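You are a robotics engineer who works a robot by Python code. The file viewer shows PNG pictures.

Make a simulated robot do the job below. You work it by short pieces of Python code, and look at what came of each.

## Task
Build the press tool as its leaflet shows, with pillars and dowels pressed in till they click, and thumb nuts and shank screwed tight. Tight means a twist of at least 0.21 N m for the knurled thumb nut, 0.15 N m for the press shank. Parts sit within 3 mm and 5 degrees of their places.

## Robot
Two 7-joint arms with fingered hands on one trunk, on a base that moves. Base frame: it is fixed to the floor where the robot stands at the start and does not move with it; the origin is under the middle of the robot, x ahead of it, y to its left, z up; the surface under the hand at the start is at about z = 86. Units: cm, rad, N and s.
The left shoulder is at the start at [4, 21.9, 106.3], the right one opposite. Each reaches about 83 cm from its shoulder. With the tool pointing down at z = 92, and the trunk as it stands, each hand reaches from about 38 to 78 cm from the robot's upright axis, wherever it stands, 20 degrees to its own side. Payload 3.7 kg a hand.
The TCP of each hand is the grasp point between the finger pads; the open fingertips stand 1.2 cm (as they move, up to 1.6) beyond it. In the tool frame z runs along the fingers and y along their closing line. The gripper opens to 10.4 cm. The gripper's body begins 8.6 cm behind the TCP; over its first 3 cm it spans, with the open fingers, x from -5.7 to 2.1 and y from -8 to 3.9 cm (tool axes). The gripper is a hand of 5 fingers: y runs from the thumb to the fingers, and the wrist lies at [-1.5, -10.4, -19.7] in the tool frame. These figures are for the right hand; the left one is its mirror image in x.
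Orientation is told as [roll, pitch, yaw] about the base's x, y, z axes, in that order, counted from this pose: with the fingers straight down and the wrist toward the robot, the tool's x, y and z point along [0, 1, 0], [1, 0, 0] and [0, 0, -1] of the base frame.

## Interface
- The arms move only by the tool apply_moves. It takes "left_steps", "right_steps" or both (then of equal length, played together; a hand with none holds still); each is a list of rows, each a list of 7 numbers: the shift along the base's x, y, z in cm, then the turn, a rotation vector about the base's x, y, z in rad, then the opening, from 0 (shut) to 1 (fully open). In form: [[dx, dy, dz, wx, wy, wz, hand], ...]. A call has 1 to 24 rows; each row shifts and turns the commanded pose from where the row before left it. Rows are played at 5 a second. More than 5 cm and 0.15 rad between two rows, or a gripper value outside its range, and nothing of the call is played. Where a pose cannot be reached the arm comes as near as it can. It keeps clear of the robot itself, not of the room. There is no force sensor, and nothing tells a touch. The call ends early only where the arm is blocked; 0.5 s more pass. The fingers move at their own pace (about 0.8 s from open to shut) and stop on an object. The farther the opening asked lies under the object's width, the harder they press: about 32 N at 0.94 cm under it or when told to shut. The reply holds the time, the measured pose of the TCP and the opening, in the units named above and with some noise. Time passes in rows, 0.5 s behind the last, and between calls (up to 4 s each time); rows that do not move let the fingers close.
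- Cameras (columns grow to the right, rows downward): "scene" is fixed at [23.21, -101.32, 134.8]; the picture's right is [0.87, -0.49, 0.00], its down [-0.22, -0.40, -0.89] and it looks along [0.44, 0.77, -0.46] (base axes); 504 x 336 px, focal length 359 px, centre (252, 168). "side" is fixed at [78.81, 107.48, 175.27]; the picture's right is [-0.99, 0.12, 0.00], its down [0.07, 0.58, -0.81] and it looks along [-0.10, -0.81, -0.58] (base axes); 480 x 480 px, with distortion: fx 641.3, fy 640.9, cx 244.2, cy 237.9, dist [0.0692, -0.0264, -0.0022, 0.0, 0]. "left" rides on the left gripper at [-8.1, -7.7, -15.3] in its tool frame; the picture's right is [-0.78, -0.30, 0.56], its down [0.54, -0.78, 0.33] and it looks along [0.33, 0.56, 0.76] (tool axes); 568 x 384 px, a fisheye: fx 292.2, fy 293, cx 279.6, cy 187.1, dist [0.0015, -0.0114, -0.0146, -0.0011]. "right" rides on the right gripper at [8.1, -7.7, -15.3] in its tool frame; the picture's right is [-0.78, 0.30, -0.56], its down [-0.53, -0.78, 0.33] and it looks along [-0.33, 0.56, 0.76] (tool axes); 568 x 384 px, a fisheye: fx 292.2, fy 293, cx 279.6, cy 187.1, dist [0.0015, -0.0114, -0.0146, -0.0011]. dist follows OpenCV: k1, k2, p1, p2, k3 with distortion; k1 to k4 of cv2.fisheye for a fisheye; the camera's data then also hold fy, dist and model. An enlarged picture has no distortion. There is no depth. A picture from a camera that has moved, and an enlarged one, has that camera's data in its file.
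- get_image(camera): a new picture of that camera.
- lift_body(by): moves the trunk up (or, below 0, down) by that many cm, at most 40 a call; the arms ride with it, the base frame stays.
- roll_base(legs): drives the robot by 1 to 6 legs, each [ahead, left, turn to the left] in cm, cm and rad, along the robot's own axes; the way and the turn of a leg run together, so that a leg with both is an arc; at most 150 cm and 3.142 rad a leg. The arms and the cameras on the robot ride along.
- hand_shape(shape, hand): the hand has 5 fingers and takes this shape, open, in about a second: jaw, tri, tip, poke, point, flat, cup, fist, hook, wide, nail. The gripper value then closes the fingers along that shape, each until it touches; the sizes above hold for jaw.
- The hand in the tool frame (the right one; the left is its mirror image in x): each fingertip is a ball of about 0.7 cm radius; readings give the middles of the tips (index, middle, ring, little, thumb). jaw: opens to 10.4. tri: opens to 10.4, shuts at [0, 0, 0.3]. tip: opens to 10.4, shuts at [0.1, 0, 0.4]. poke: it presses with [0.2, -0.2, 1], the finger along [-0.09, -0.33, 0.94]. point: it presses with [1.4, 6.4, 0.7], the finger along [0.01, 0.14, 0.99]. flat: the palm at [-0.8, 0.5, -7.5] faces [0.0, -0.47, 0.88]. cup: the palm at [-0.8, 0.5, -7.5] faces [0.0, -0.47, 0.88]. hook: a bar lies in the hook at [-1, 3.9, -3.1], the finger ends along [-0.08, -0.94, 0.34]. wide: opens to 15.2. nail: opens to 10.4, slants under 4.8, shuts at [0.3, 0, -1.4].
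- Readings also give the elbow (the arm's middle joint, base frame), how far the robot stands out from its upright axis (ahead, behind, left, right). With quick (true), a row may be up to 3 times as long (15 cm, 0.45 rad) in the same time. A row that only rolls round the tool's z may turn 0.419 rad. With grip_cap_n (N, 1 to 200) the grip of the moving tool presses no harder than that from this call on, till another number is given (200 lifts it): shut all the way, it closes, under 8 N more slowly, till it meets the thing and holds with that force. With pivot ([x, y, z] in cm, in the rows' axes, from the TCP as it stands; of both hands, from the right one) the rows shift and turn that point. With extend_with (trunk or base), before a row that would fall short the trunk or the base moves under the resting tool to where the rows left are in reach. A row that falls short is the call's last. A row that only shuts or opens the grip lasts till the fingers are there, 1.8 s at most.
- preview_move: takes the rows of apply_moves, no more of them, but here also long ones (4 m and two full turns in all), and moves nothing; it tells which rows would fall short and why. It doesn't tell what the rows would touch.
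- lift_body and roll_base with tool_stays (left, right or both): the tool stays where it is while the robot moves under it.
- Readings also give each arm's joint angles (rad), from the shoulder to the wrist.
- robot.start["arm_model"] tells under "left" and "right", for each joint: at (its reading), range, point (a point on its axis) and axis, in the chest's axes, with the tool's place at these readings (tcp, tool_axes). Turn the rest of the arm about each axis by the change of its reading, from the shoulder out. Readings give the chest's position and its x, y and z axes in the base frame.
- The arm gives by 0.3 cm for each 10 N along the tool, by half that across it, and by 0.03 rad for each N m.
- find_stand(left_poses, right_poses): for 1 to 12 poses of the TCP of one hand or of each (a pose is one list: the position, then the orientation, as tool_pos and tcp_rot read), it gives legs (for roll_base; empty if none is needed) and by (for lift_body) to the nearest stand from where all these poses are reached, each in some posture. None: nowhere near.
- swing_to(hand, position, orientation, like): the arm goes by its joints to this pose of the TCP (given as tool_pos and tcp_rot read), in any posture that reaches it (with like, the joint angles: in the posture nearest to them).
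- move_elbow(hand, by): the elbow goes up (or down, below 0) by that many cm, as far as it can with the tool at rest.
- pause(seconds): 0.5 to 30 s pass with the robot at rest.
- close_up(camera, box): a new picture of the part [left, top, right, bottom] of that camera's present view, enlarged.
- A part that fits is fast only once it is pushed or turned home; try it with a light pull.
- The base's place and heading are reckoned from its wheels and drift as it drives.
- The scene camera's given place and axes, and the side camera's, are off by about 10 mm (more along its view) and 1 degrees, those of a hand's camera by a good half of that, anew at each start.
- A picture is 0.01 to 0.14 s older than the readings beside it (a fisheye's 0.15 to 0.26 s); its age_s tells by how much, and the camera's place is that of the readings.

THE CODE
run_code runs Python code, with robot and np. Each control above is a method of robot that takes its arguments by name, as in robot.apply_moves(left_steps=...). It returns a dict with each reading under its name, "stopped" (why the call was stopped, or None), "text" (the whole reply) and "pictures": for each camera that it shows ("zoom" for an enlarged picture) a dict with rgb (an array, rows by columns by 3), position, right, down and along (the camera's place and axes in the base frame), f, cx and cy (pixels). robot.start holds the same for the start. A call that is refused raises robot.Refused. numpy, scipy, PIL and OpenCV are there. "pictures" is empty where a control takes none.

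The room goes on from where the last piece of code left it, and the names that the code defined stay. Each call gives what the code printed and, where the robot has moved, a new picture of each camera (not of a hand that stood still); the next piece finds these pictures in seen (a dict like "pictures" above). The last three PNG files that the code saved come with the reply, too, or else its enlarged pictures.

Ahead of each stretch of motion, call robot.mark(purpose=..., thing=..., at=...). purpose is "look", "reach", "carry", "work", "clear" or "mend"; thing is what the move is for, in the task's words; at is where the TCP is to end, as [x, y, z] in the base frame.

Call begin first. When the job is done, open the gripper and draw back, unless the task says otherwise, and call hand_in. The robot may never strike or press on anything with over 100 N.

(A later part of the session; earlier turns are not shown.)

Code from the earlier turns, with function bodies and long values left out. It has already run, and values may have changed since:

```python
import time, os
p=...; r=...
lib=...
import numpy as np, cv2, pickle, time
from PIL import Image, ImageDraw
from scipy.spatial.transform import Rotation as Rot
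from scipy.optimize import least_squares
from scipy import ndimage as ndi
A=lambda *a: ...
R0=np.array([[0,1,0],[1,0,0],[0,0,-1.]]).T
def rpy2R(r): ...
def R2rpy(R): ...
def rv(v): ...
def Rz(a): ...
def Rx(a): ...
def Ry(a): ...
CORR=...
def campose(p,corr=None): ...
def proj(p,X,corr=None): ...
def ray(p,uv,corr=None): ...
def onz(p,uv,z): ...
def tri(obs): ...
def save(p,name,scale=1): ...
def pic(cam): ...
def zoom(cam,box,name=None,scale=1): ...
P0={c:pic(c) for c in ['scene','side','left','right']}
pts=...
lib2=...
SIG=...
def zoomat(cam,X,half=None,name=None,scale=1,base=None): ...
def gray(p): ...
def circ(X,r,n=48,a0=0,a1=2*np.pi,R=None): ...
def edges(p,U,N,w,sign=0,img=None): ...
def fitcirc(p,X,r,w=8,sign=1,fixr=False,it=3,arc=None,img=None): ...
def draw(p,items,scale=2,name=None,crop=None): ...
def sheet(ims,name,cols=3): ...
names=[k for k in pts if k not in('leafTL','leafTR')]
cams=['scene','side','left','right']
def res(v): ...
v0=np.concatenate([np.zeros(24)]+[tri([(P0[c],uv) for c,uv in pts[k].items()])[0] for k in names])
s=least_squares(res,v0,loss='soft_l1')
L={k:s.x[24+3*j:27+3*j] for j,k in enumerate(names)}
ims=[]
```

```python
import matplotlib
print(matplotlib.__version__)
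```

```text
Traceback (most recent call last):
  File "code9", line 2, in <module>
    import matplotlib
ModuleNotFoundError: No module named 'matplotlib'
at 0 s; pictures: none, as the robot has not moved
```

View /workdir/runs/start0/a.png

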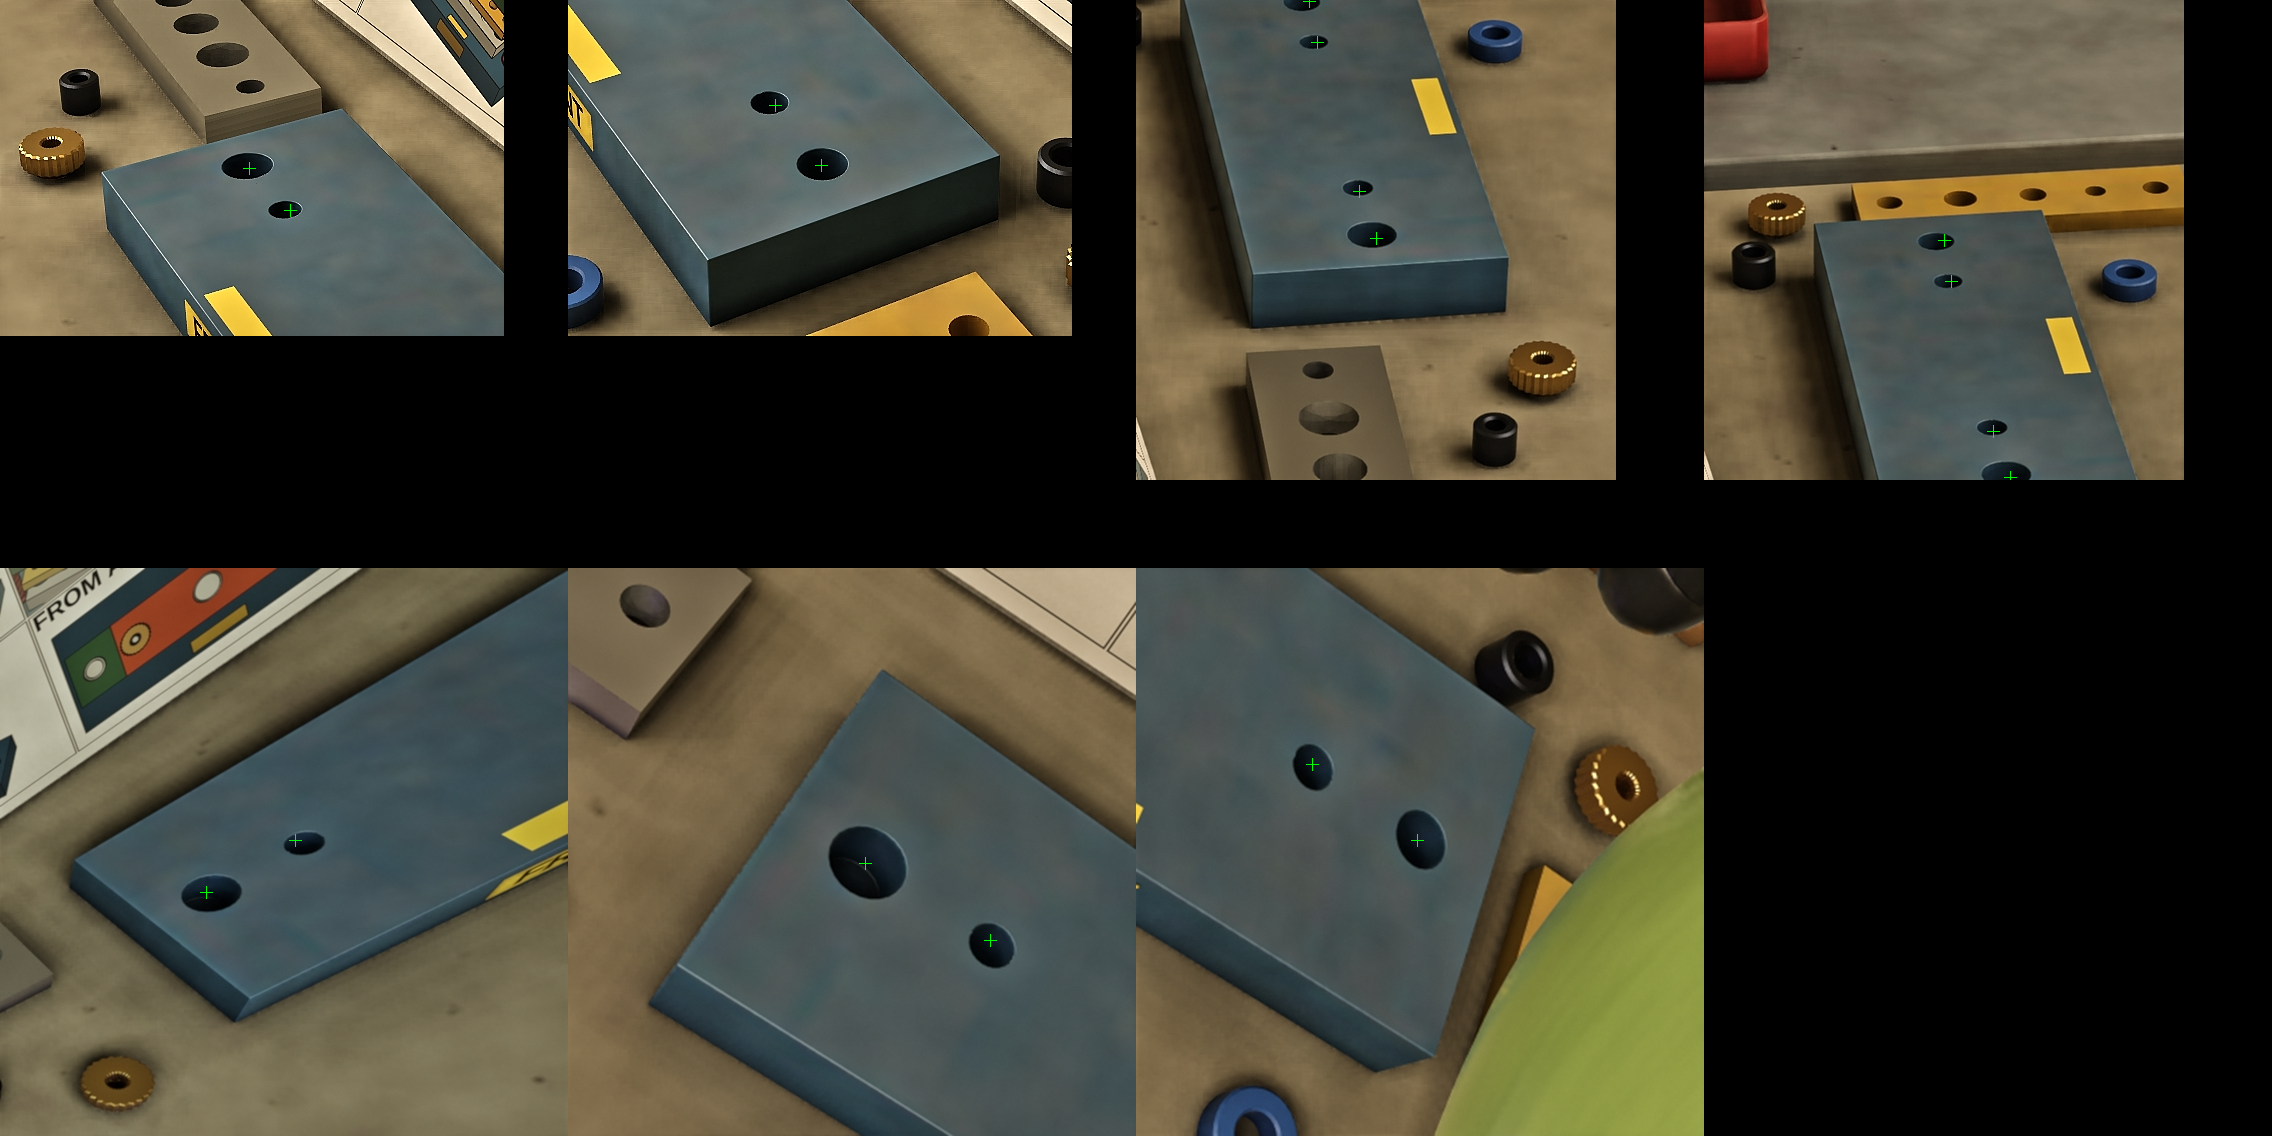

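```python
zs=zoom('side',[225,130,345,270]); zs2=zoom('side',[105,120,225,240]); zs3=zoom('side',[305,335,395,435],'c.png',2)
ZT=86.3
G={}
for k,uv,r in zip(['dDR','dB3','dB2','dB1','dDL'],[(427,580),(440,634),(452,693),(464,745),(476,797)],[.55,1.05,.95,.8,.55]): G[k]=(onz(zs,A(uv)/2,88.0),r)
for k,uv,r in zip(['yDR','yB3','yB2','yB1','yDL'],[(355,115),(436,110),(519,105),(591,101),(659,98)],[.55,.7,.6,.45,.55]): G[k]=(onz(zs,A(uv)/2,87.5),r)
for k,r in zip(['hPL','hDL','hDR','hPR'],[.85,.55,.55,.75]): G[k]=(L[k],r)
for k,v in G.items(): print(k,v)
ims=[]; M0={}
for c in cams:
    for grp in [['hPL','hDL'],['hDR','hPR'],['dDR','dB3','dB2','dB1','dDL'],['yDR','yB3','yB2','yB1','yDL']]:
        z=zoomat(c,np.mean([G[k][0] for k in grp],0),half=48 if len(grp)>2 else None)
        if z is None: continue
        items=[]
        for k in grp:
            u=proj(z,G[k][0])
            if not (20<u[0]<z['rgb'].shape[1]-20 and 20<u[1]<z['rgb'].shape[0]-20): continue
            X,r,e,E=fitcirc(z,*G[k],w=12)
            print(c,k,X,round(r,3),round(e,2)); items+=[('loop',circ(X,r))]; M0[c,k]=(z,X,r,e)
        ims.append(draw(z,items,1))
sheet(ims,'a.png',4)
```

```text
dDR (array([ 55.86 , -21.889,  88.   ]), 0.55)
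dB3 (array([ 55.969, -18.45 ,  88.   ]), 1.05)
dB2 (array([ 56.158, -14.841,  88.   ]), 0.95)
dB1 (array([ 56.272, -11.765,  88.   ]), 0.8)
dDL (array([56.381, -8.789, 88.   ]), 0.55)
yDR (array([ 52.915, -58.306,  87.5  ]), 0.55)
yB3 (array([ 49.442, -58.264,  87.5  ]), 0.7)
yB2 (array([ 45.874, -58.209,  87.5  ]), 0.6)
yB1 (array([ 42.777, -58.13 ,  87.5  ]), 0.45)
yDL (array([ 39.859, -57.986,  87.5  ]), 0.55)
hPL (array([ 52.008, -30.036,  88.986]), 0.85)
hDL (array([ 52.076, -33.872,  89.018]), 0.55)
hDR (array([ 51.725, -47.11 ,  89.14 ]), 0.55)
hPR (array([ 51.439, -50.904,  89.243]), 0.75)
scene hPL [ 51.989 -29.804  88.986] 1.035 0.18
scene hDL [ 51.907 -33.698  89.018] 0.64 0.14
scene hDR [ 51.61  -46.881  89.14 ] 0.642 0.17
scene hPR [ 51.484 -50.84   89.243] 0.839 0.18
scene dDR [ 55.499 -22.049  88.   ] 0.628 0.05
scene dB3 [ 55.634 -18.616  88.   ] 1.208 0.07
scene dB2 [ 55.776 -15.093  88.   ] 1.061 0.06
scene dB1 [ 55.899 -12.056  88.   ] 0.912 0.04
scene dDL [56.013 -9.122 88.   ] 0.625 0.04
scene yDR [ 52.517 -58.277  87.5  ] 0.63 0.04
scene yB3 [ 49.064 -58.18   87.5  ] 0.798 0.09
scene yB2 [ 45.51 -58.08  87.5 ] 0.651 0.05
scene yB1 [ 42.446 -57.994  87.5  ] 0.503 0.05
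scene yDL [ 39.482 -57.911  87.5  ] 0.632 0.06
side hPL [ 52.131 -30.342  88.986] 1.03 0.17
side hDL [ 52.07  -34.183  89.018] 0.637 0.13
side hDR [ 51.86  -47.121  89.14 ] 0.633 0.12
side hPR [ 51.822 -50.817  89.243] 0.827 0.15
side dDR [ 55.843 -21.861  88.   ] 0.63 0.04
side dB3 [ 55.984 -18.377  88.   ] 1.211 0.11
side dB2 [ 56.133 -14.804  88.   ] 1.065 0.05
side dB1 [ 56.259 -11.726  88.   ] 0.917 0.04
side dDL [56.382 -8.744 88.   ] 0.629 0.04
side yDR [ 52.886 -58.288  87.5  ] 0.619 0.05
side yB3 [ 49.422 -58.209  87.5  ] 0.791 0.03
side yB2 [ 45.853 -58.126  87.5  ] 0.639 0.05
side yB1 [ 42.782 -58.059  87.5  ] 0.49 0.04
side yDL [ 39.814 -57.993  87.5  ] 0.618 0.06
left hPL [ 51.855 -30.1    88.986] 1.022 0.17
left hDL [ 51.751 -33.945  89.018] 0.629 0.2
left hDR [ 51.374 -46.897  89.14 ] 0.614 0.12
left hPR [ 51.247 -50.644  89.243] 0.809 0.18
left dDR [ 55.455 -21.919  88.   ] 0.628 0.07
left dB3 [ 55.618 -18.471  88.   ] 1.205 0.07
left dB2 [ 55.782 -14.924  88.   ] 1.057 0.07
left dB1 [ 55.924 -11.868  88.   ] 0.907 0.04
left dDL [56.062 -8.914 88.   ] 0.624 0.03
right hPL [ 52.057 -30.065  88.986] 1.042 0.12
right hDL [ 51.969 -33.958  89.018] 0.645 0.12
right hDR [ 51.657 -47.155  89.14 ] 0.645 0.17
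right hPR [ 51.524 -51.009  89.243] 0.843 0.14
right dDR [ 55.592 -21.923  88.   ] 0.634 0.04
right dB3 [ 55.731 -18.456  88.   ] 1.214 0.06
right dB2 [ 55.875 -14.893  88.   ] 1.065 0.05
right dB1 [ 55.999 -11.828  88.   ] 0.917 0.06
right dDL [56.117 -8.865 88.   ] 0.635 0.06
right yDR [ 53.219 -58.669  87.5  ] 0.566 1.13
right yB3 [ 49.649 -58.532  87.5  ] 0.703 1.64
right yB2 [ 45.75  -58.099  87.5  ] 0.802 1.48
right yB1 [ 42.843 -58.159  87.5  ] 0.779 1.27
right yDL [ 39.76  -58.268  87.5  ] 0.628 2.87
at 0 s; pictures: c.png
```

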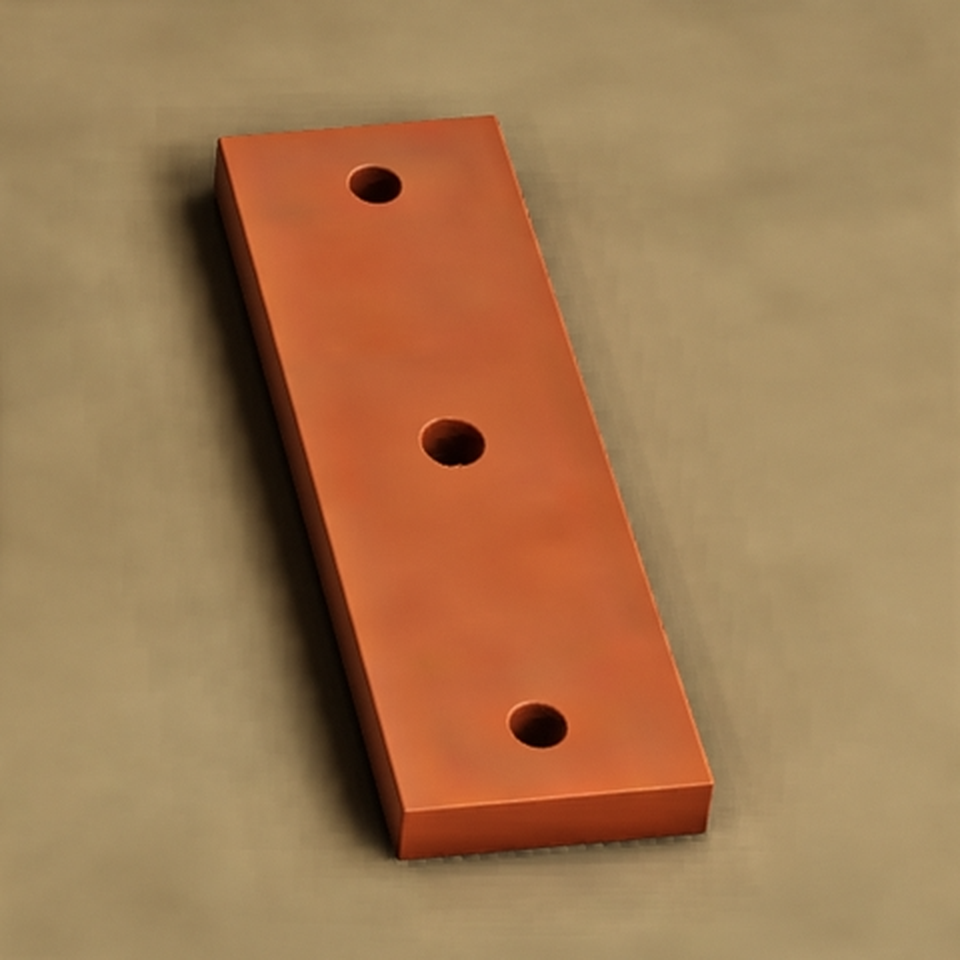

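View /workdir/runs/start0/a.png

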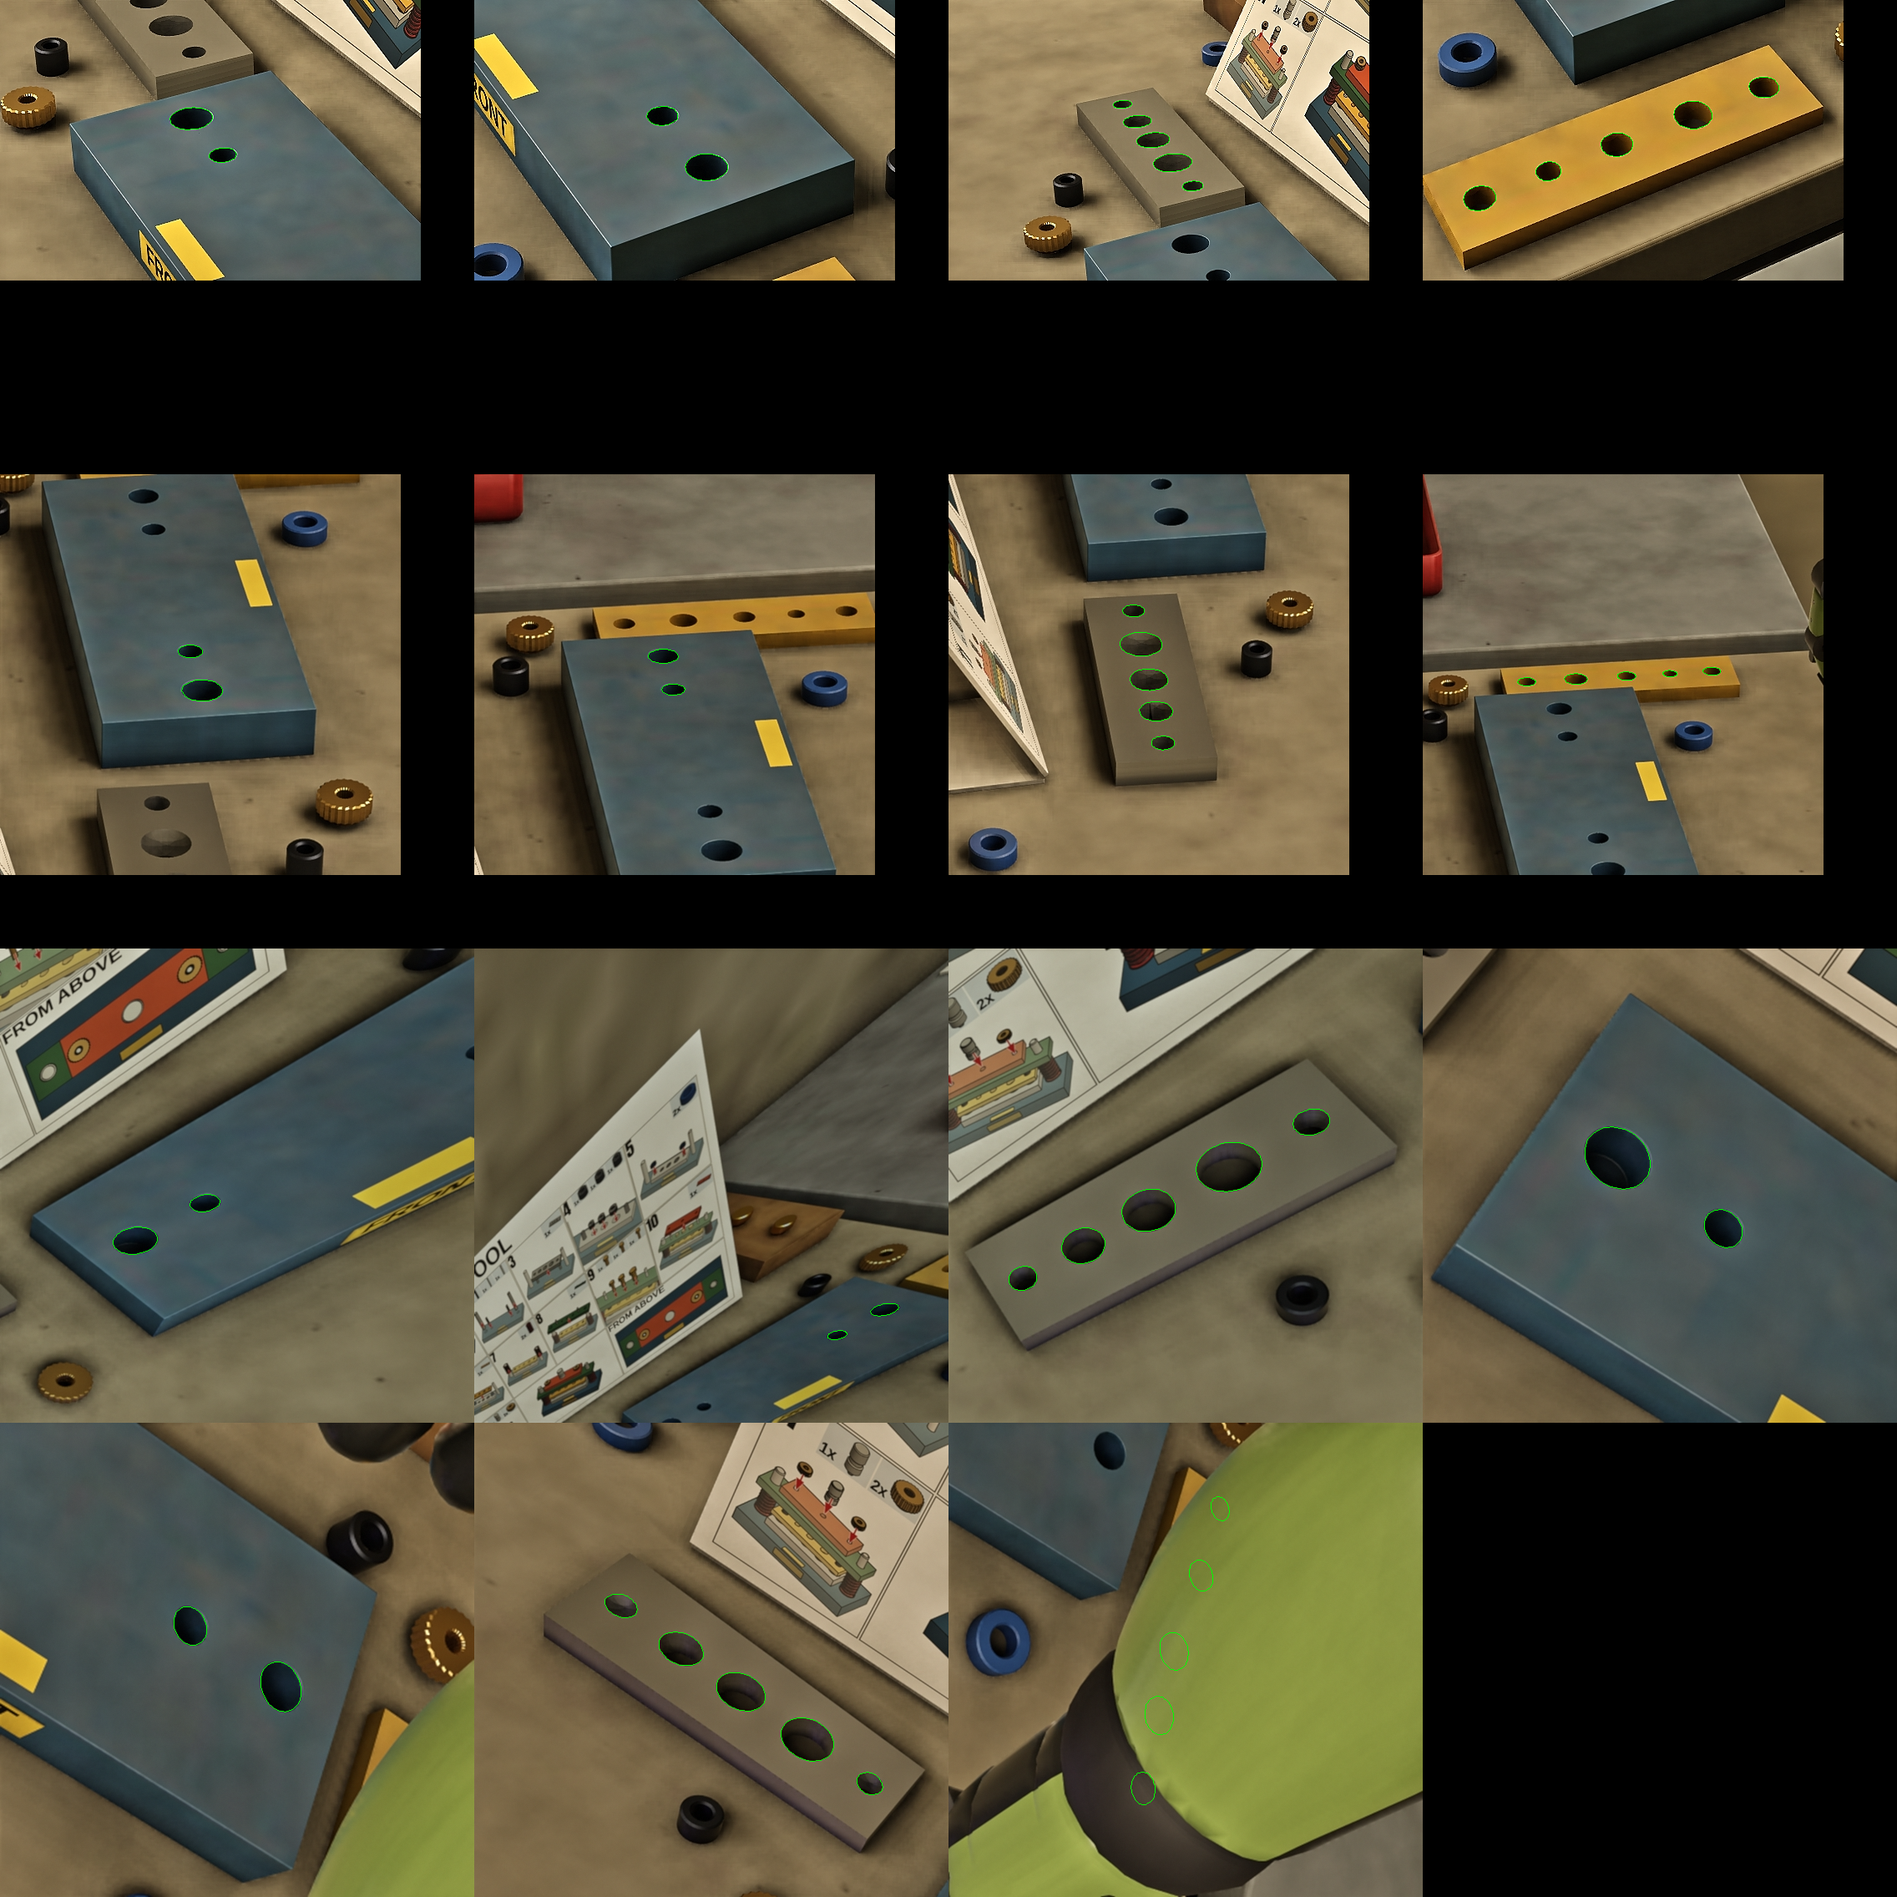

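```python
ZZ={}
ZZ['s1']=zoom('scene',[225,50,309,106]); ZZ['s2']=zoom('scene',[320,80,404,136]); ZZ['s3']=zoom('scene',[110,100,194,156])
ZZ['d1']=zoom('side',[135,50,215,130]); ZZ['d2']=zoom('side',[105,200,185,280]); ZZ['d3']=zoom('side',[175,220,265,310])
ZZ['l1']=zoom('left',[250,0,330,80]); ZZ['l2']=zoom('left',[270,80,370,180]); ZZ['l3']=zoom('left',[190,270,270,350])
ZZ['r1']=zoom('right',[350,30,430,110]); ZZ['r2']=zoom('right',[95,0,175,80]); ZZ['r3']=zoom('right',[0,0,70,70])
sheet([ZZ[k] for k in ['s1','s2','s3','d1','d2','d3']],'a.png',3)
sheet([ZZ[k] for k in ['l1','l2','l3','r1','r2','r3']],'b.png',3)
```

```text
at 0 s; pictures: a.png, b.png
```

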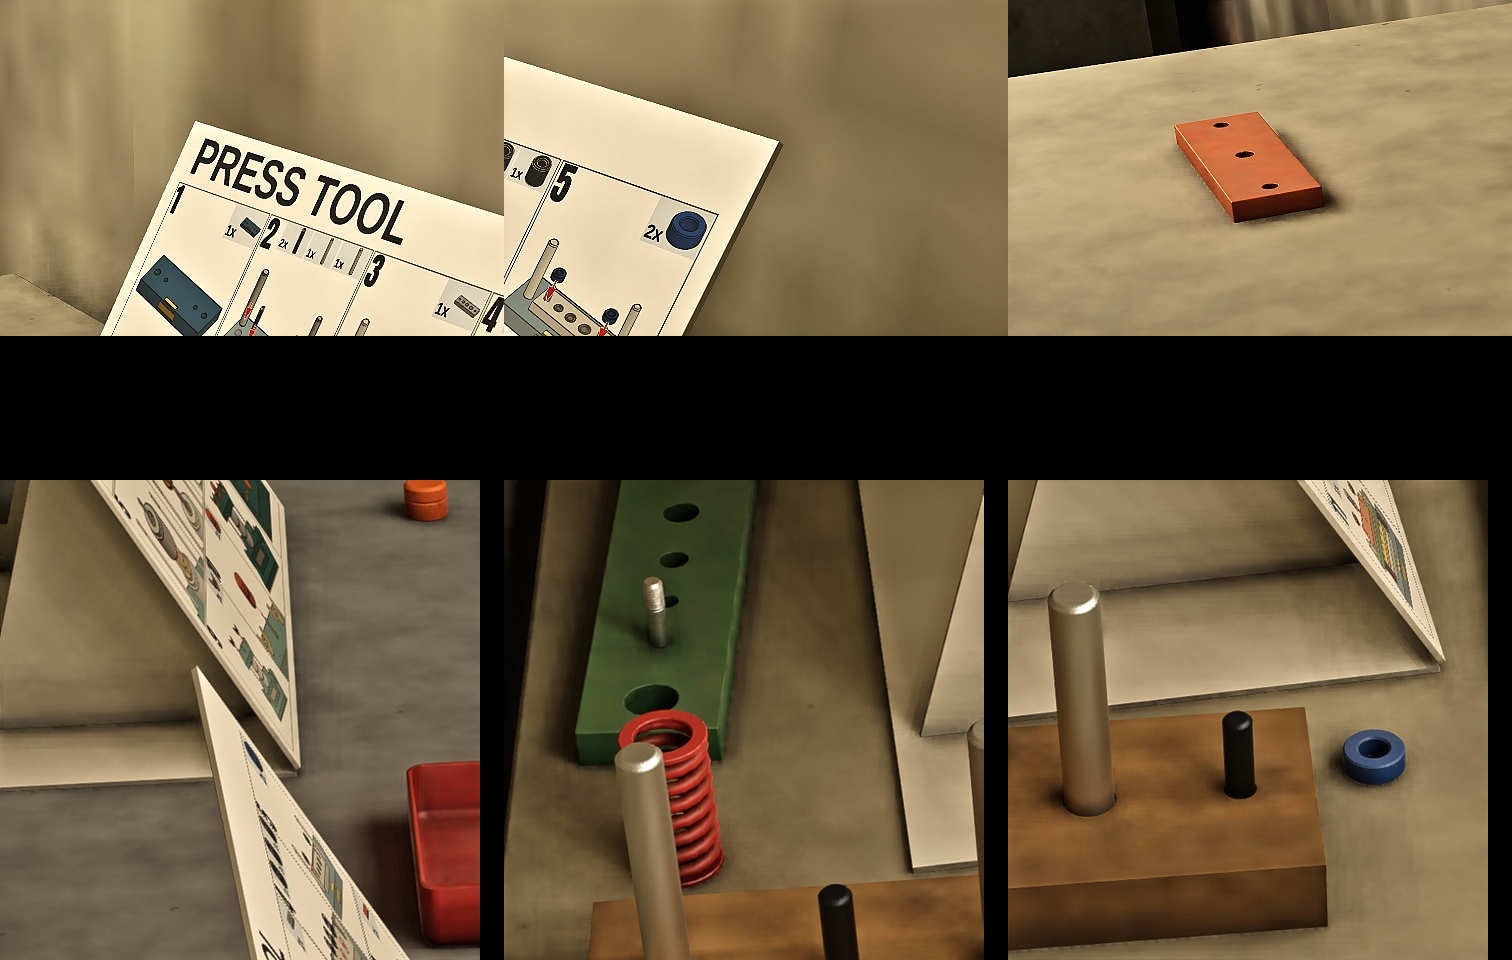

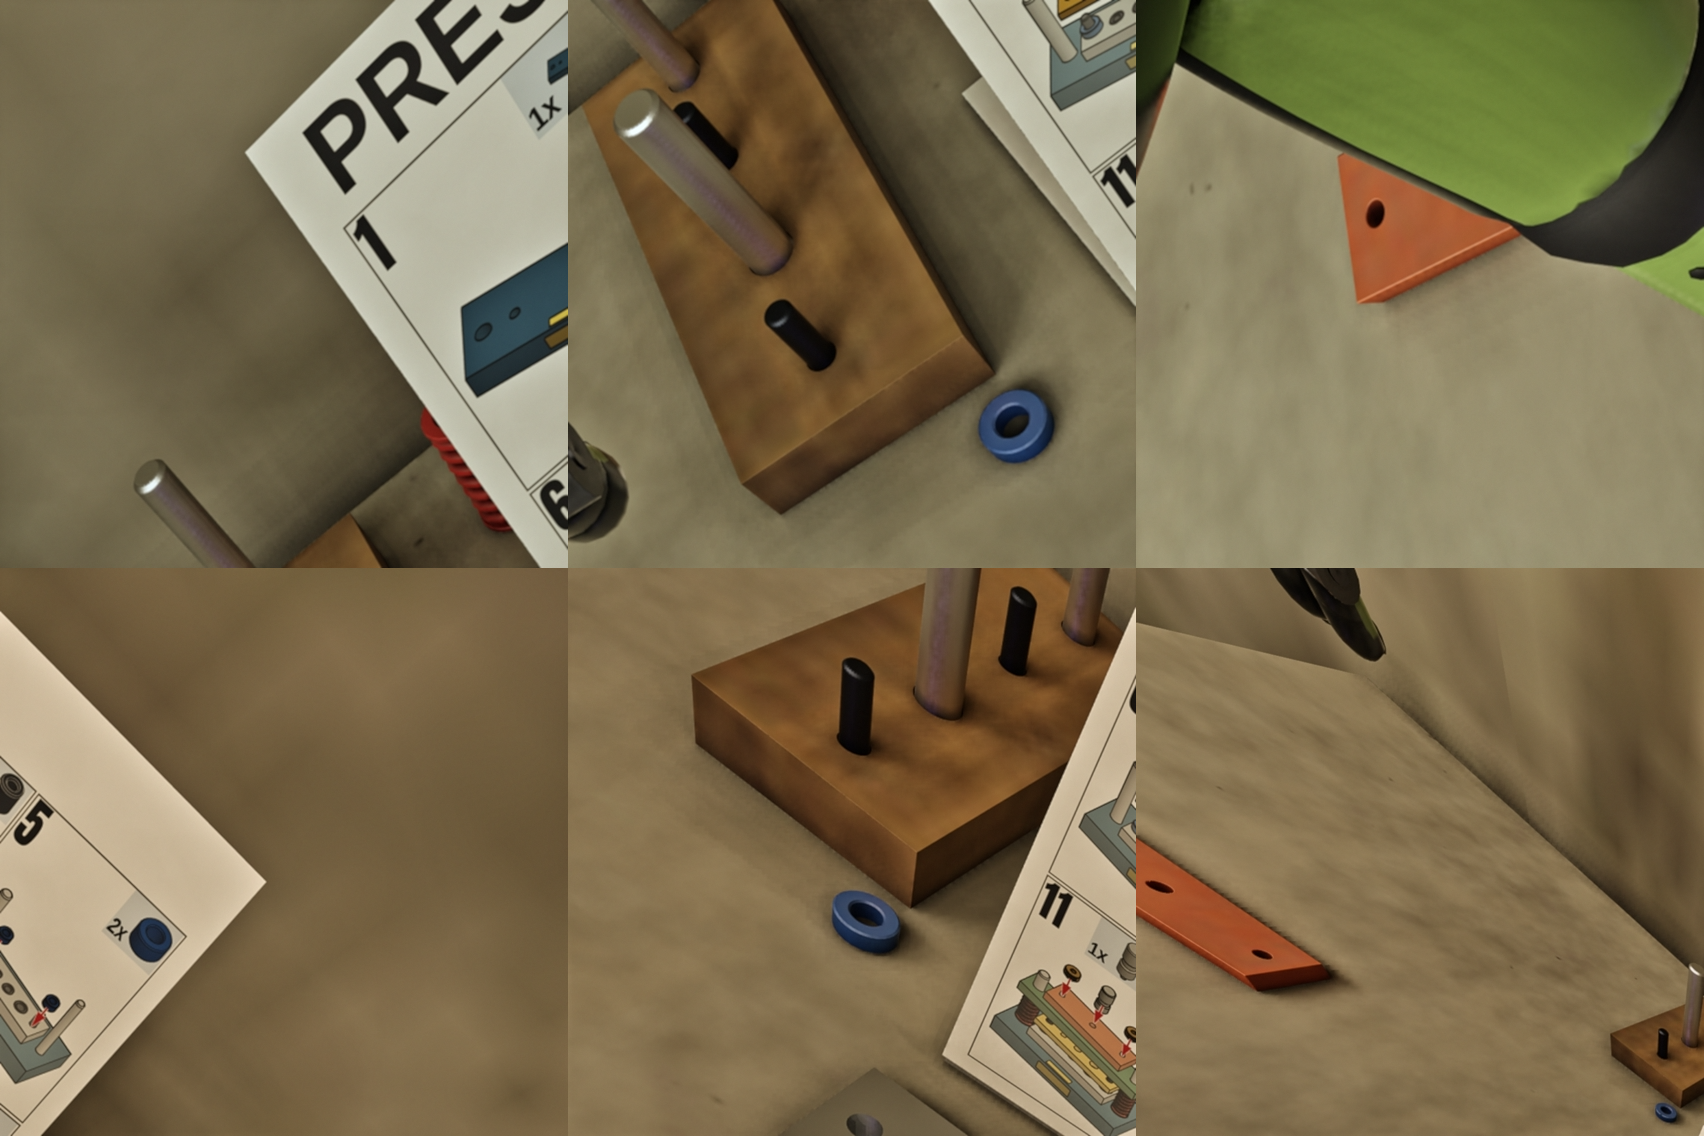

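```python
lib3 = r'''
if 'OBS' not in globals():
    OBS=[]; LM={}; RAD={}; ZG=[]; SHOT={}; STAND={0:np.zeros(3)}; CUR={'stand':0,'left':'l0','right':'r0'}
def standT(s,st=None):
    v=(st or STAND)[s]; R=Rz(v[2]); c=A(55,-30,0)
    return R, c-R@c+A(v[0],v[1],0)
def campose(p,corr=None,shots=None,stands=None):
    R=p.get('R')
    if R is None:
        R=np.array([p['right'],p['down'],p['along']],float).T
        u,_,vt=np.linalg.svd(R); R=p['R']=u@vt
    if isinstance(corr,tuple): corr,shots,stands=corr
    c=(corr or CORR)[p['cam']]
    t=np.array(p['position'],float)+R@c[3:]
    R=R@rv(c[:3])
    if 'shot' in p:
        d=(shots or SHOT).get(p['shot'])
        if d is not None:
            R_=rv(d[:3]); pv=p['tcp']; t=pv+R_@(t-pv)+d[3:]; R=R_@R
        Rs,ts=standT(p['stand'],stands); t=Rs@t+ts; R=Rs@R
    return R,t
def tag(p,cam):
    p=dict(p); p['cam']=cam
    if cam in('left','right'):
        p['shot']=CUR[cam]; p['stand']=CUR['stand']; p['tcp']=A(LAST[cam+'_tool_pos'])
    return p
def pic(cam): return tag(robot.get_image(camera=cam)['pictures'][cam],cam)
def zoom(cam,box,name=None,scale=1):
    p=tag(robot.close_up(camera=cam,box=[int(round(b)) for b in box])['pictures']['zoom'],cam)
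    if name: save(p,name,scale)
    return p
def lite(p): return {k:v for k,v in p.items() if k not in('rgb','g','gc')}
def addobs(p,name,uv,sig=.3): OBS.append((lite(p),name,A(uv),sig))
def addcirc(p,name,X=None,r=None,w=10,sign=1,maxe=.35,sig=.3,verbose=True,**kw):
    X=LM[name] if X is None else X; r=RAD[name] if r is None else r
    u=proj(p,circ(X,r,12)); H,W=p['rgb'].shape[:2]
    if u.min()<4 or u[:,0].max()>W-4 or u[:,1].max()>H-4: return None
    X2,r2,e,E=fitcirc(p,X,r,w=w,sign=sign,**kw)
    ok=e<maxe and abs(r2-r)<.1
    if verbose: print(p['cam'],name,X2,'d',X2-X,'r',round(r2,3),'e',round(e,2),'' if ok else 'REJECT')
    if ok:
        addobs(p,name,proj(p,X2),sig); LM.setdefault(name,X2); RAD.setdefault(name,r2)
    return (X2,r2,ok)
SSH=A(.0015,.0015,.0015,.04,.04,.04)
def bundle(verbose=True,maxres=3):
    from scipy.sparse import lil_matrix
    cams=['scene','side','left','right']
    cnt={}
    for p,n,uv,sg in OBS: cnt.setdefault(n,set()).add(p.get('shot',p['cam']))
    names=[n for n in LM if n in cnt]
    shots=sorted({p['shot'] for p,*_ in OBS if 'shot' in p}); sts=sorted({p['stand'] for p,*_ in OBS if 'shot' in p}-{0})
    o1=24; o2=o1+6*len(shots); o3=o2+3*len(sts); N=o3+3*len(names); ni={n:i for i,n in enumerate(names)}
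    v0=np.concatenate([CORR[c] for c in cams]+[SHOT.get(s,np.zeros(6)) for s in shots]+[STAND[s] for s in sts]+[LM[n] for n in names])
    grp={}
    for i,(p,n,uv,sg) in enumerate(OBS): grp.setdefault((p['cam'],p.get('shot'),p['f'],p['cx'],p['cy']),[]).append(i)
    GG=[(OBS[I[0]][0],np.array([ni[OBS[i][1]] for i in I]),A([OBS[i][2] for i in I]),A([OBS[i][3] for i in I])[:,None],I) for I in grp.values()]
    zg=[[ni[n] for n in g if n in ni] for g in ZG]; zg=[g for g in zg if len(g)>1]
    X0=v0[o3:].reshape(-1,3).copy()
    def unpack(v): return ({c:v[6*i:6*i+6] for i,c in enumerate(cams)},{**SHOT,**{s:v[o1+6*i:o1+6*i+6] for i,s in enumerate(shots)}},{**STAND,**{s:v[o2+3*i:o2+3*i+3] for i,s in enumerate(sts)}})
    def gres(v,g,C): return ((proj(g[0],v[o3:].reshape(-1,3)[g[1]],C)-g[2])/g[3]).ravel()
    ps=np.concatenate([SIG[c] for c in cams]+[SSH]*len(shots)+[A(3,3,.05)]*len(sts)+[A(3,3,3)]*len(names)); pm=np.concatenate([np.zeros(o3),X0.ravel()])
    v=v0.copy()
    for it in range(8):
        H=np.diag(1/ps**2); b=(v-pm)/ps**2; C=unpack(v)
        for g in zg:
            for j in g[1:]:
                a,c=o3+3*g[0]+2,o3+3*j+2; w=1/.004**2; e=v[a]-v[c]
                H[a,a]+=w;H[c,c]+=w;H[a,c]-=w;H[c,a]-=w;b[a]+=w*e;b[c]-=w*e
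        for g in GG:
            p=g[0]; r=gres(v,g,C); idx=list(range(6*cams.index(p['cam']),6*cams.index(p['cam'])+6))
            if 'shot' in p:
                k=o1+6*shots.index(p['shot']); idx+=range(k,k+6)
                if p['stand']: k=o2+3*sts.index(p['stand']); idx+=range(k,k+3)
            J=[]
            for k in idx:
                w=v.copy(); w[k]+=1e-5; J.append((gres(w,g,unpack(w))-r)/1e-5)
            ul=sorted(set(g[1])); dd=[]
            for a in range(3):
                w=v.copy(); w[o3+a::3]+=1e-5; dd.append((gres(w,g,C)-r)/1e-5)
            for l in ul:
                m=np.repeat(g[1]==l,2)
                for a in range(3): J.append(dd[a]*m); idx.append(o3+3*l+a)
            J=np.array(J).T; wt=1/np.sqrt(1+np.repeat((r.reshape(-1,2)**2).sum(1),2)/4) if it>0 else np.ones(len(r))
            H[np.ix_(idx,idx)]+=J.T@(J*wt[:,None]); b[idx]+=J.T@(r*wt)
        dv=-np.linalg.solve(H,b); v=v+dv
        if it>2 and np.abs(dv).max()<2e-3: break
    C=unpack(v); CORR.update(C[0]); SHOT.update(C[1]); STAND.update(C[2])
    for n in names: LM[n]=v[o3+3*ni[n]:o3+3*ni[n]+3].copy()
    sd=np.sqrt(np.diag(np.linalg.inv(H))); allr=[]
    for g in GG:
        r=gres(v,g,C).reshape(-1,2)
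        for i,rr in zip(g[4],r):
            allr.append(np.linalg.norm(rr))
            if verbose and np.linalg.norm(rr)>maxres: print(' res',i,OBS[i][0]['cam'],OBS[i][0].get('shot'),OBS[i][1],rr*OBS[i][3])
    if verbose:
        for i,c in enumerate(cams): print(c,CORR[c][:3]*1000,CORR[c][3:],'sd',sd[6*i:6*i+3]*1000,sd[6*i+3:6*i+6])
        for i,s in enumerate(sts): print('stand',s,STAND[s],sd[o2+3*i:o2+3*i+3])
        print('median res',np.median(allr),'n',len(allr))
    return {n:sd[o3+3*ni[n]:o3+3*ni[n]+3] for n in names}
'''
open('lib3.py','w').write(lib3); exec(lib3)
LAST=robot.start
for (c,k),(z,X,r,e) in M0.items():
    if e<.3:
        z=tag(z,c); addobs(z,k,proj(z,X),.3); LM.setdefault(k,X); RAD.setdefault(k,r)
ZG[:]=[['hPL','hDL','hDR','hPR'],['dDR','dB3','dB2','dB1','dDL'],['yDR','yB3','yB2','yB1','yDL'],['rL','rC','rR'],['wA1','wA2'],['gPL','gB1','gB2','gB3','gPR']]
ZZ={k:tag(z,z['cam']) for k,z in ZZ.items()}; zs3=tag(zs3,'side'); zs2=tag(zs2,'side')
def click(name,lst,sig=1.):
    X,e=tri([(z,A(uv)) for z,uv in lst]); LM[name]=X; print(name,X,e)
    for z,uv in lst: addobs(z,name,uv,sig)
click('leafTL',[(ZZ['s1'],(195,121)),(ZZ['l1'],(245,153)),(zs2,(317.5,162))])
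click('leafTR',[(ZZ['s2'],(275,141)),(ZZ['r1'],(266,314)),(ZZ['d1'],(198,187))])
click('wA1',[(ZZ['d3'],(296,228)),(ZZ['l2'],(395,337)),(ZZ['r2'],(349,284))])
click('wA2',[(ZZ['d3'],(317,385)),(ZZ['l2'],(174,485)),(ZZ['r2'],(124,108))])
for k,lst in dict(rR=[(ZZ['s3'],(261,186)),(zs3,(187.5,92)),(ZZ['r3'],(125,386))],rC=[(ZZ['s3'],(236,155)),(zs3,(226,221)),(ZZ['r3'],(23,319))],rL=[(ZZ['s3'],(213,125)),(zs3,(269,362)),(ZZ['l3'],(239,214))]).items():
    for z,uv in lst: addcirc(z,k,onz(z,A(uv),87.5),.5 if k=='rC' else .45,w=5,maxe=.5,sig=.4)
sd=bundle()
for k in LM: print(k,LM[k],sd[k])
```

```text
leafTL [ 77.454  -7.534 112.435] [0.141, 0.089, 0.133]
leafTR [ 79.634 -48.936 112.717] [0.167, 0.183, 0.102]
wA1 [69.261 -2.619 89.322] [0.091, 0.141, 0.099]
wA2 [69.493  7.222 89.278] [0.086, 0.089, 0.086]
scene rR [51.914 25.433 87.5  ] d [ 0.027 -0.096  0.   ] r 0.467 e 0.13 
side rR [52.069 25.283 87.5  ] d [-0.008  0.03   0.   ] r 0.488 e 0.13 
right rR [52.022 25.36  87.5  ] d [ 0.006 -0.065  0.   ] r 0.467 e 0.17 
scene rC [52.061 31.898 87.5  ] d [0.047 0.049 0.   ] r 0.552 e 0.13 
side rC [52.221 31.838 87.5  ] d [-0.021  0.022  0.   ] r 0.569 e 0.13 
right rC [52.171 31.825 87.5  ] d [ 0.021 -0.007  0.   ] r 0.548 e 0.19 
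scene rL [52.2   38.357 87.5  ] d [-0.014 -0.037  0.   ] r 0.468 e 0.15 
side rL [52.372 38.395 87.5  ] d [-0.002  0.038  0.   ] r 0.492 e 0.14 
left rL [52.497 38.412 87.5  ] d [-0.012 -0.018  0.   ] r 0.482 e 0.22 
scene [  7.61  -11.863   8.013] [0.108 0.06  0.699] sd [1.172 3.411 2.157] [0.452 0.348 0.603]
side [-3.555 -1.747 12.665] [-0.348 -0.227  0.419] sd [0.743 3.112 2.534] [0.559 0.373 0.916]
left [ 2.094 -8.143 -1.488] [-0.355  0.209 -0.158] sd [3.565 2.598 3.414] [0.297 0.279 0.332]
right [ 3.392 -5.999  5.735] [0.187 0.372 0.528] sd [3.222 2.379 3.241] [0.287 0.291 0.341]
median res 0.2519368989221594 n 67
hPL [ 52.013 -29.829  89.165] [0.307 0.293 0.36 ]
hDL [ 51.934 -33.685  89.165] [0.31  0.301 0.36 ]
hDR [ 51.659 -46.743  89.165] [0.327 0.339 0.36 ]
hPR [ 51.581 -50.597  89.165] [0.333 0.354 0.36 ]
dDR [ 55.684 -21.72   87.987] [0.307 0.287 0.364]
dB3 [ 55.835 -18.26   87.987] [0.306 0.285 0.364]
dB2 [ 55.991 -14.701  87.987] [0.306 0.286 0.364]
dB1 [ 56.125 -11.635  87.987] [0.305 0.287 0.364]
dDL [56.255 -8.668 87.987] [0.306 0.29  0.364]
yDR [ 52.613 -58.032  87.406] [0.349 0.384 0.366]
yB3 [ 49.154 -57.94   87.406] [0.345 0.382 0.366]
yB2 [ 45.594 -57.846  87.406] [0.342 0.381 0.366]
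yB1 [ 42.528 -57.765  87.406] [0.341 0.38  0.366]
yDL [ 39.564 -57.687  87.406] [0.341 0.379 0.366]
leafTL [ 77.463  -7.305 112.637] [0.366 0.322 0.315]
leafTR [ 79.479 -48.794 112.637] [0.399 0.378 0.316]
wA1 [69.252 -2.385 89.515] [0.342 0.317 0.362]
wA2 [69.492  7.449 89.515] [0.348 0.341 0.362]
rR [52.098 25.536 87.757] [0.329 0.391 0.365]
rC [52.264 32.066 87.757] [0.341 0.42  0.365]
rL [52.429 38.594 87.757] [0.353 0.452 0.365]
at 0 s; pictures: none, as the robot has not moved
```

```python
zA=zoom('side',[105,120,225,240]); zB=zoom('side',[105,215,265,325]); zC=zoom('side',[225,130,345,270])
sA=zoom('scene',[305,150,435,260]); sB=zoom('scene',[190,220,330,315]); sC=zoom('scene',[160,140,280,220])
def T(*a):
    X,e=tri([(z,A(uv)/2) for z,uv in a]); return X,e
def O(z,uv,h): return onz(z,A(uv)/2,h)
def vert(z,uv,xy):
    t,d=ray(z,A(uv)/2); s=((A(xy)[:2]-t[:2])@d[:2])/(d[:2]@d[:2]); return t+s*d
c1=O(sB,(331,263),89.165); print('base corner',c1,vert(sB,(333,341),c1))
c2=O(zC,(352,470),89.165); print(c2,vert(zC,(352,530),c2)); c3=O(zC,(644,451),89.165); print(c3,vert(zC,(642,512),c3)); print(O(sB,(672,141),89.165))
c=O(zC,(398,826),87.987); print('die',c,vert(zC,(398,866),c),O(zC,(566,820),87.987),O(zC,(346,561),87.987),O(zC,(499,553),87.987))
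c=O(sB,(154,613),87.406); print('yel',c,vert(sB,(155,641),c),O(sB,(87,491),87.406),O(sB,(644,278),87.406),O(sB,(733,378),87.406))
c=O(zs3,(405,811),87.757); print('red',c,vert(zs3,(399,858),c),O(zs3,(713,783),87.757),O(zs3,(219,139),87.757),O(zs3,(495,116),87.757))
ZT=86.35
print('bench back',O(zA,(106,253),ZT),O(zA,(20,900),ZT),O(zB,(0,480),ZT),O(sA,(990,435),ZT), onz(P0['side'],A(78,478),ZT))
print('bench front',onz(P0['side'],A([[346,140],[478,440]]),ZT),onz(P0['scene'],A([[88,116],[168,333]]),ZT))
print('stand base',O(zB,(408,449),ZT+.2),O(zB,(905,392),ZT+.2),O(zA,(443,422),ZT+.2),O(sA,(467,329),ZT+.2),O(sA,(104,481),ZT+.2))
print('stand strut',O(zB,(418,315),ZT+.3),O(zB,(812,271),ZT+.3),O(zA,(493,543),ZT+.3),O(sA,(303,248),ZT+.3))
print('green PR',T((zA,(258,559)),(sA,(402,159))),'corner',T((zA,(346,527)),(sA,(381,192))),'studR top',T((zA,(236,543)),(sA,(353,69))),'studR base',T((zA,(243,622)),(sA,(350,122))),'B3',T((zA,(236,682)),(sA,(304,95))))
print('sprR top',T((zA,(287,333)),(sA,(510,145))),'shank top',T((zA,(342,141)),(sA,(712,256))),'punchS',T((zA,(519,198)),(sA,(580,355))),'bushL',T((zA,(191,283)),(sA,(809,346))))
print('blockB',T((zA,(272,193)),(sA,(838,375))),T((zA,(264,297)),(sA,(675,280))),T((zA,(932,161)),(sA,(321,570))))
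print('robot base',[onz(P0['right'],A(84,320),h) for h in (15,25,35)],[onz(P0['left'],A(480,315),h) for h in (15,25,35)])
ims=[zoom('scene',[0,200,200,336]),zoom('scene',[0,0,200,220]),zoom('left',[390,260,568,384]),zoom('right',[0,220,160,384]),zoom('side',[320,0,480,240]),zoom('side',[330,200,480,480])]
sheet(ims,'a.png',3)
```

```text
base corner [ 46.196 -52.923  89.165] [ 46.164 -52.908  86.467]
[ 57.519 -27.523  89.165] [ 57.496 -27.519  86.556]
[ 46.728 -27.28   89.165] [ 46.677 -27.268  86.51 ]
[ 56.908 -53.159  89.165]
die [59.076 -7.49  87.987] [59.051 -7.486 86.329] [53.541 -7.04  87.987] [ 58.369 -23.368  87.987] [ 52.851 -23.102  87.987]
yel [ 37.968 -59.887  87.406] [ 37.936 -59.876  86.499] [ 38.042 -55.548  87.406] [ 54.218 -55.899  87.406] [ 54.112 -60.28   87.406]
red [55.207 40.079 87.757] [55.212 40.077 86.487] [49.759 40.212 87.757] [54.812 23.928 87.757] [49.35  24.054 87.757]
bench back [ 95.664 -63.399  86.35 ] [ 96.893 -22.302  86.35 ] [96.751 -7.725 86.35 ] [ 95.382 -63.452  86.35 ] [98.203 44.223 86.35 ]
bench front [[ 28.356 -60.769  86.35 ]
 [ 34.076  45.705  86.35 ]] [[ 33.666  62.072  86.35 ]
 [ 30.444 -60.45   86.35 ]]
stand base [81.704 -7.22  86.55 ] [62.903 -8.094 86.55 ] [ 83.691 -48.894  86.55 ] [ 83.756 -48.498  86.55 ] [ 65.009 -49.412  86.55 ]
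stand strut [ 81.009 -15.511  86.65 ] [ 65.456 -16.275  86.65 ] [ 82.204 -40.444  86.65 ] [ 82.296 -40.34   86.65 ]
green PR (array([ 89.745, -38.241,  88.017]), [0.018, 0.018]) corner (array([ 86.902, -39.973,  87.944]), [0.019, 0.019]) studR top (array([ 90.028, -34.411,  90.898]), [0.097, 0.097]) studR base (array([ 90.184, -34.364,  88.064]), [0.013, 0.013]) B3 (array([ 90.378, -30.988,  87.973]), [0.008, 0.008])
sprR top (array([ 88.36 , -45.337,  92.313]), [0.06, 0.06]) shank top (array([ 86.406, -56.866,  93.439]), [0.039, 0.039]) punchS (array([ 80.482, -56.591,  90.932]), [0.012, 0.012]) bushL (array([ 92.303, -57.57 ,  87.992]), [0.019, 0.019])
blockB (array([ 89.272, -60.86 ,  89.592]), [0.025, 0.025]) (array([ 89.534, -53.248,  89.543]), [0.019, 0.019]) (array([ 65.585, -59.95 ,  89.547]), [0.026, 0.026])
robot base [array([ 11.77 , -22.799,  15.   ]), array([ 12.913, -23.1  ,  25.   ]), array([ 14.057, -23.402,  35.   ])] [array([ 21.976, -10.779,  15.   ]), array([ 23.04 , -10.414,  25.   ]), array([ 24.104, -10.049,  35.   ])]
at 0 s; pictures: a.png
```

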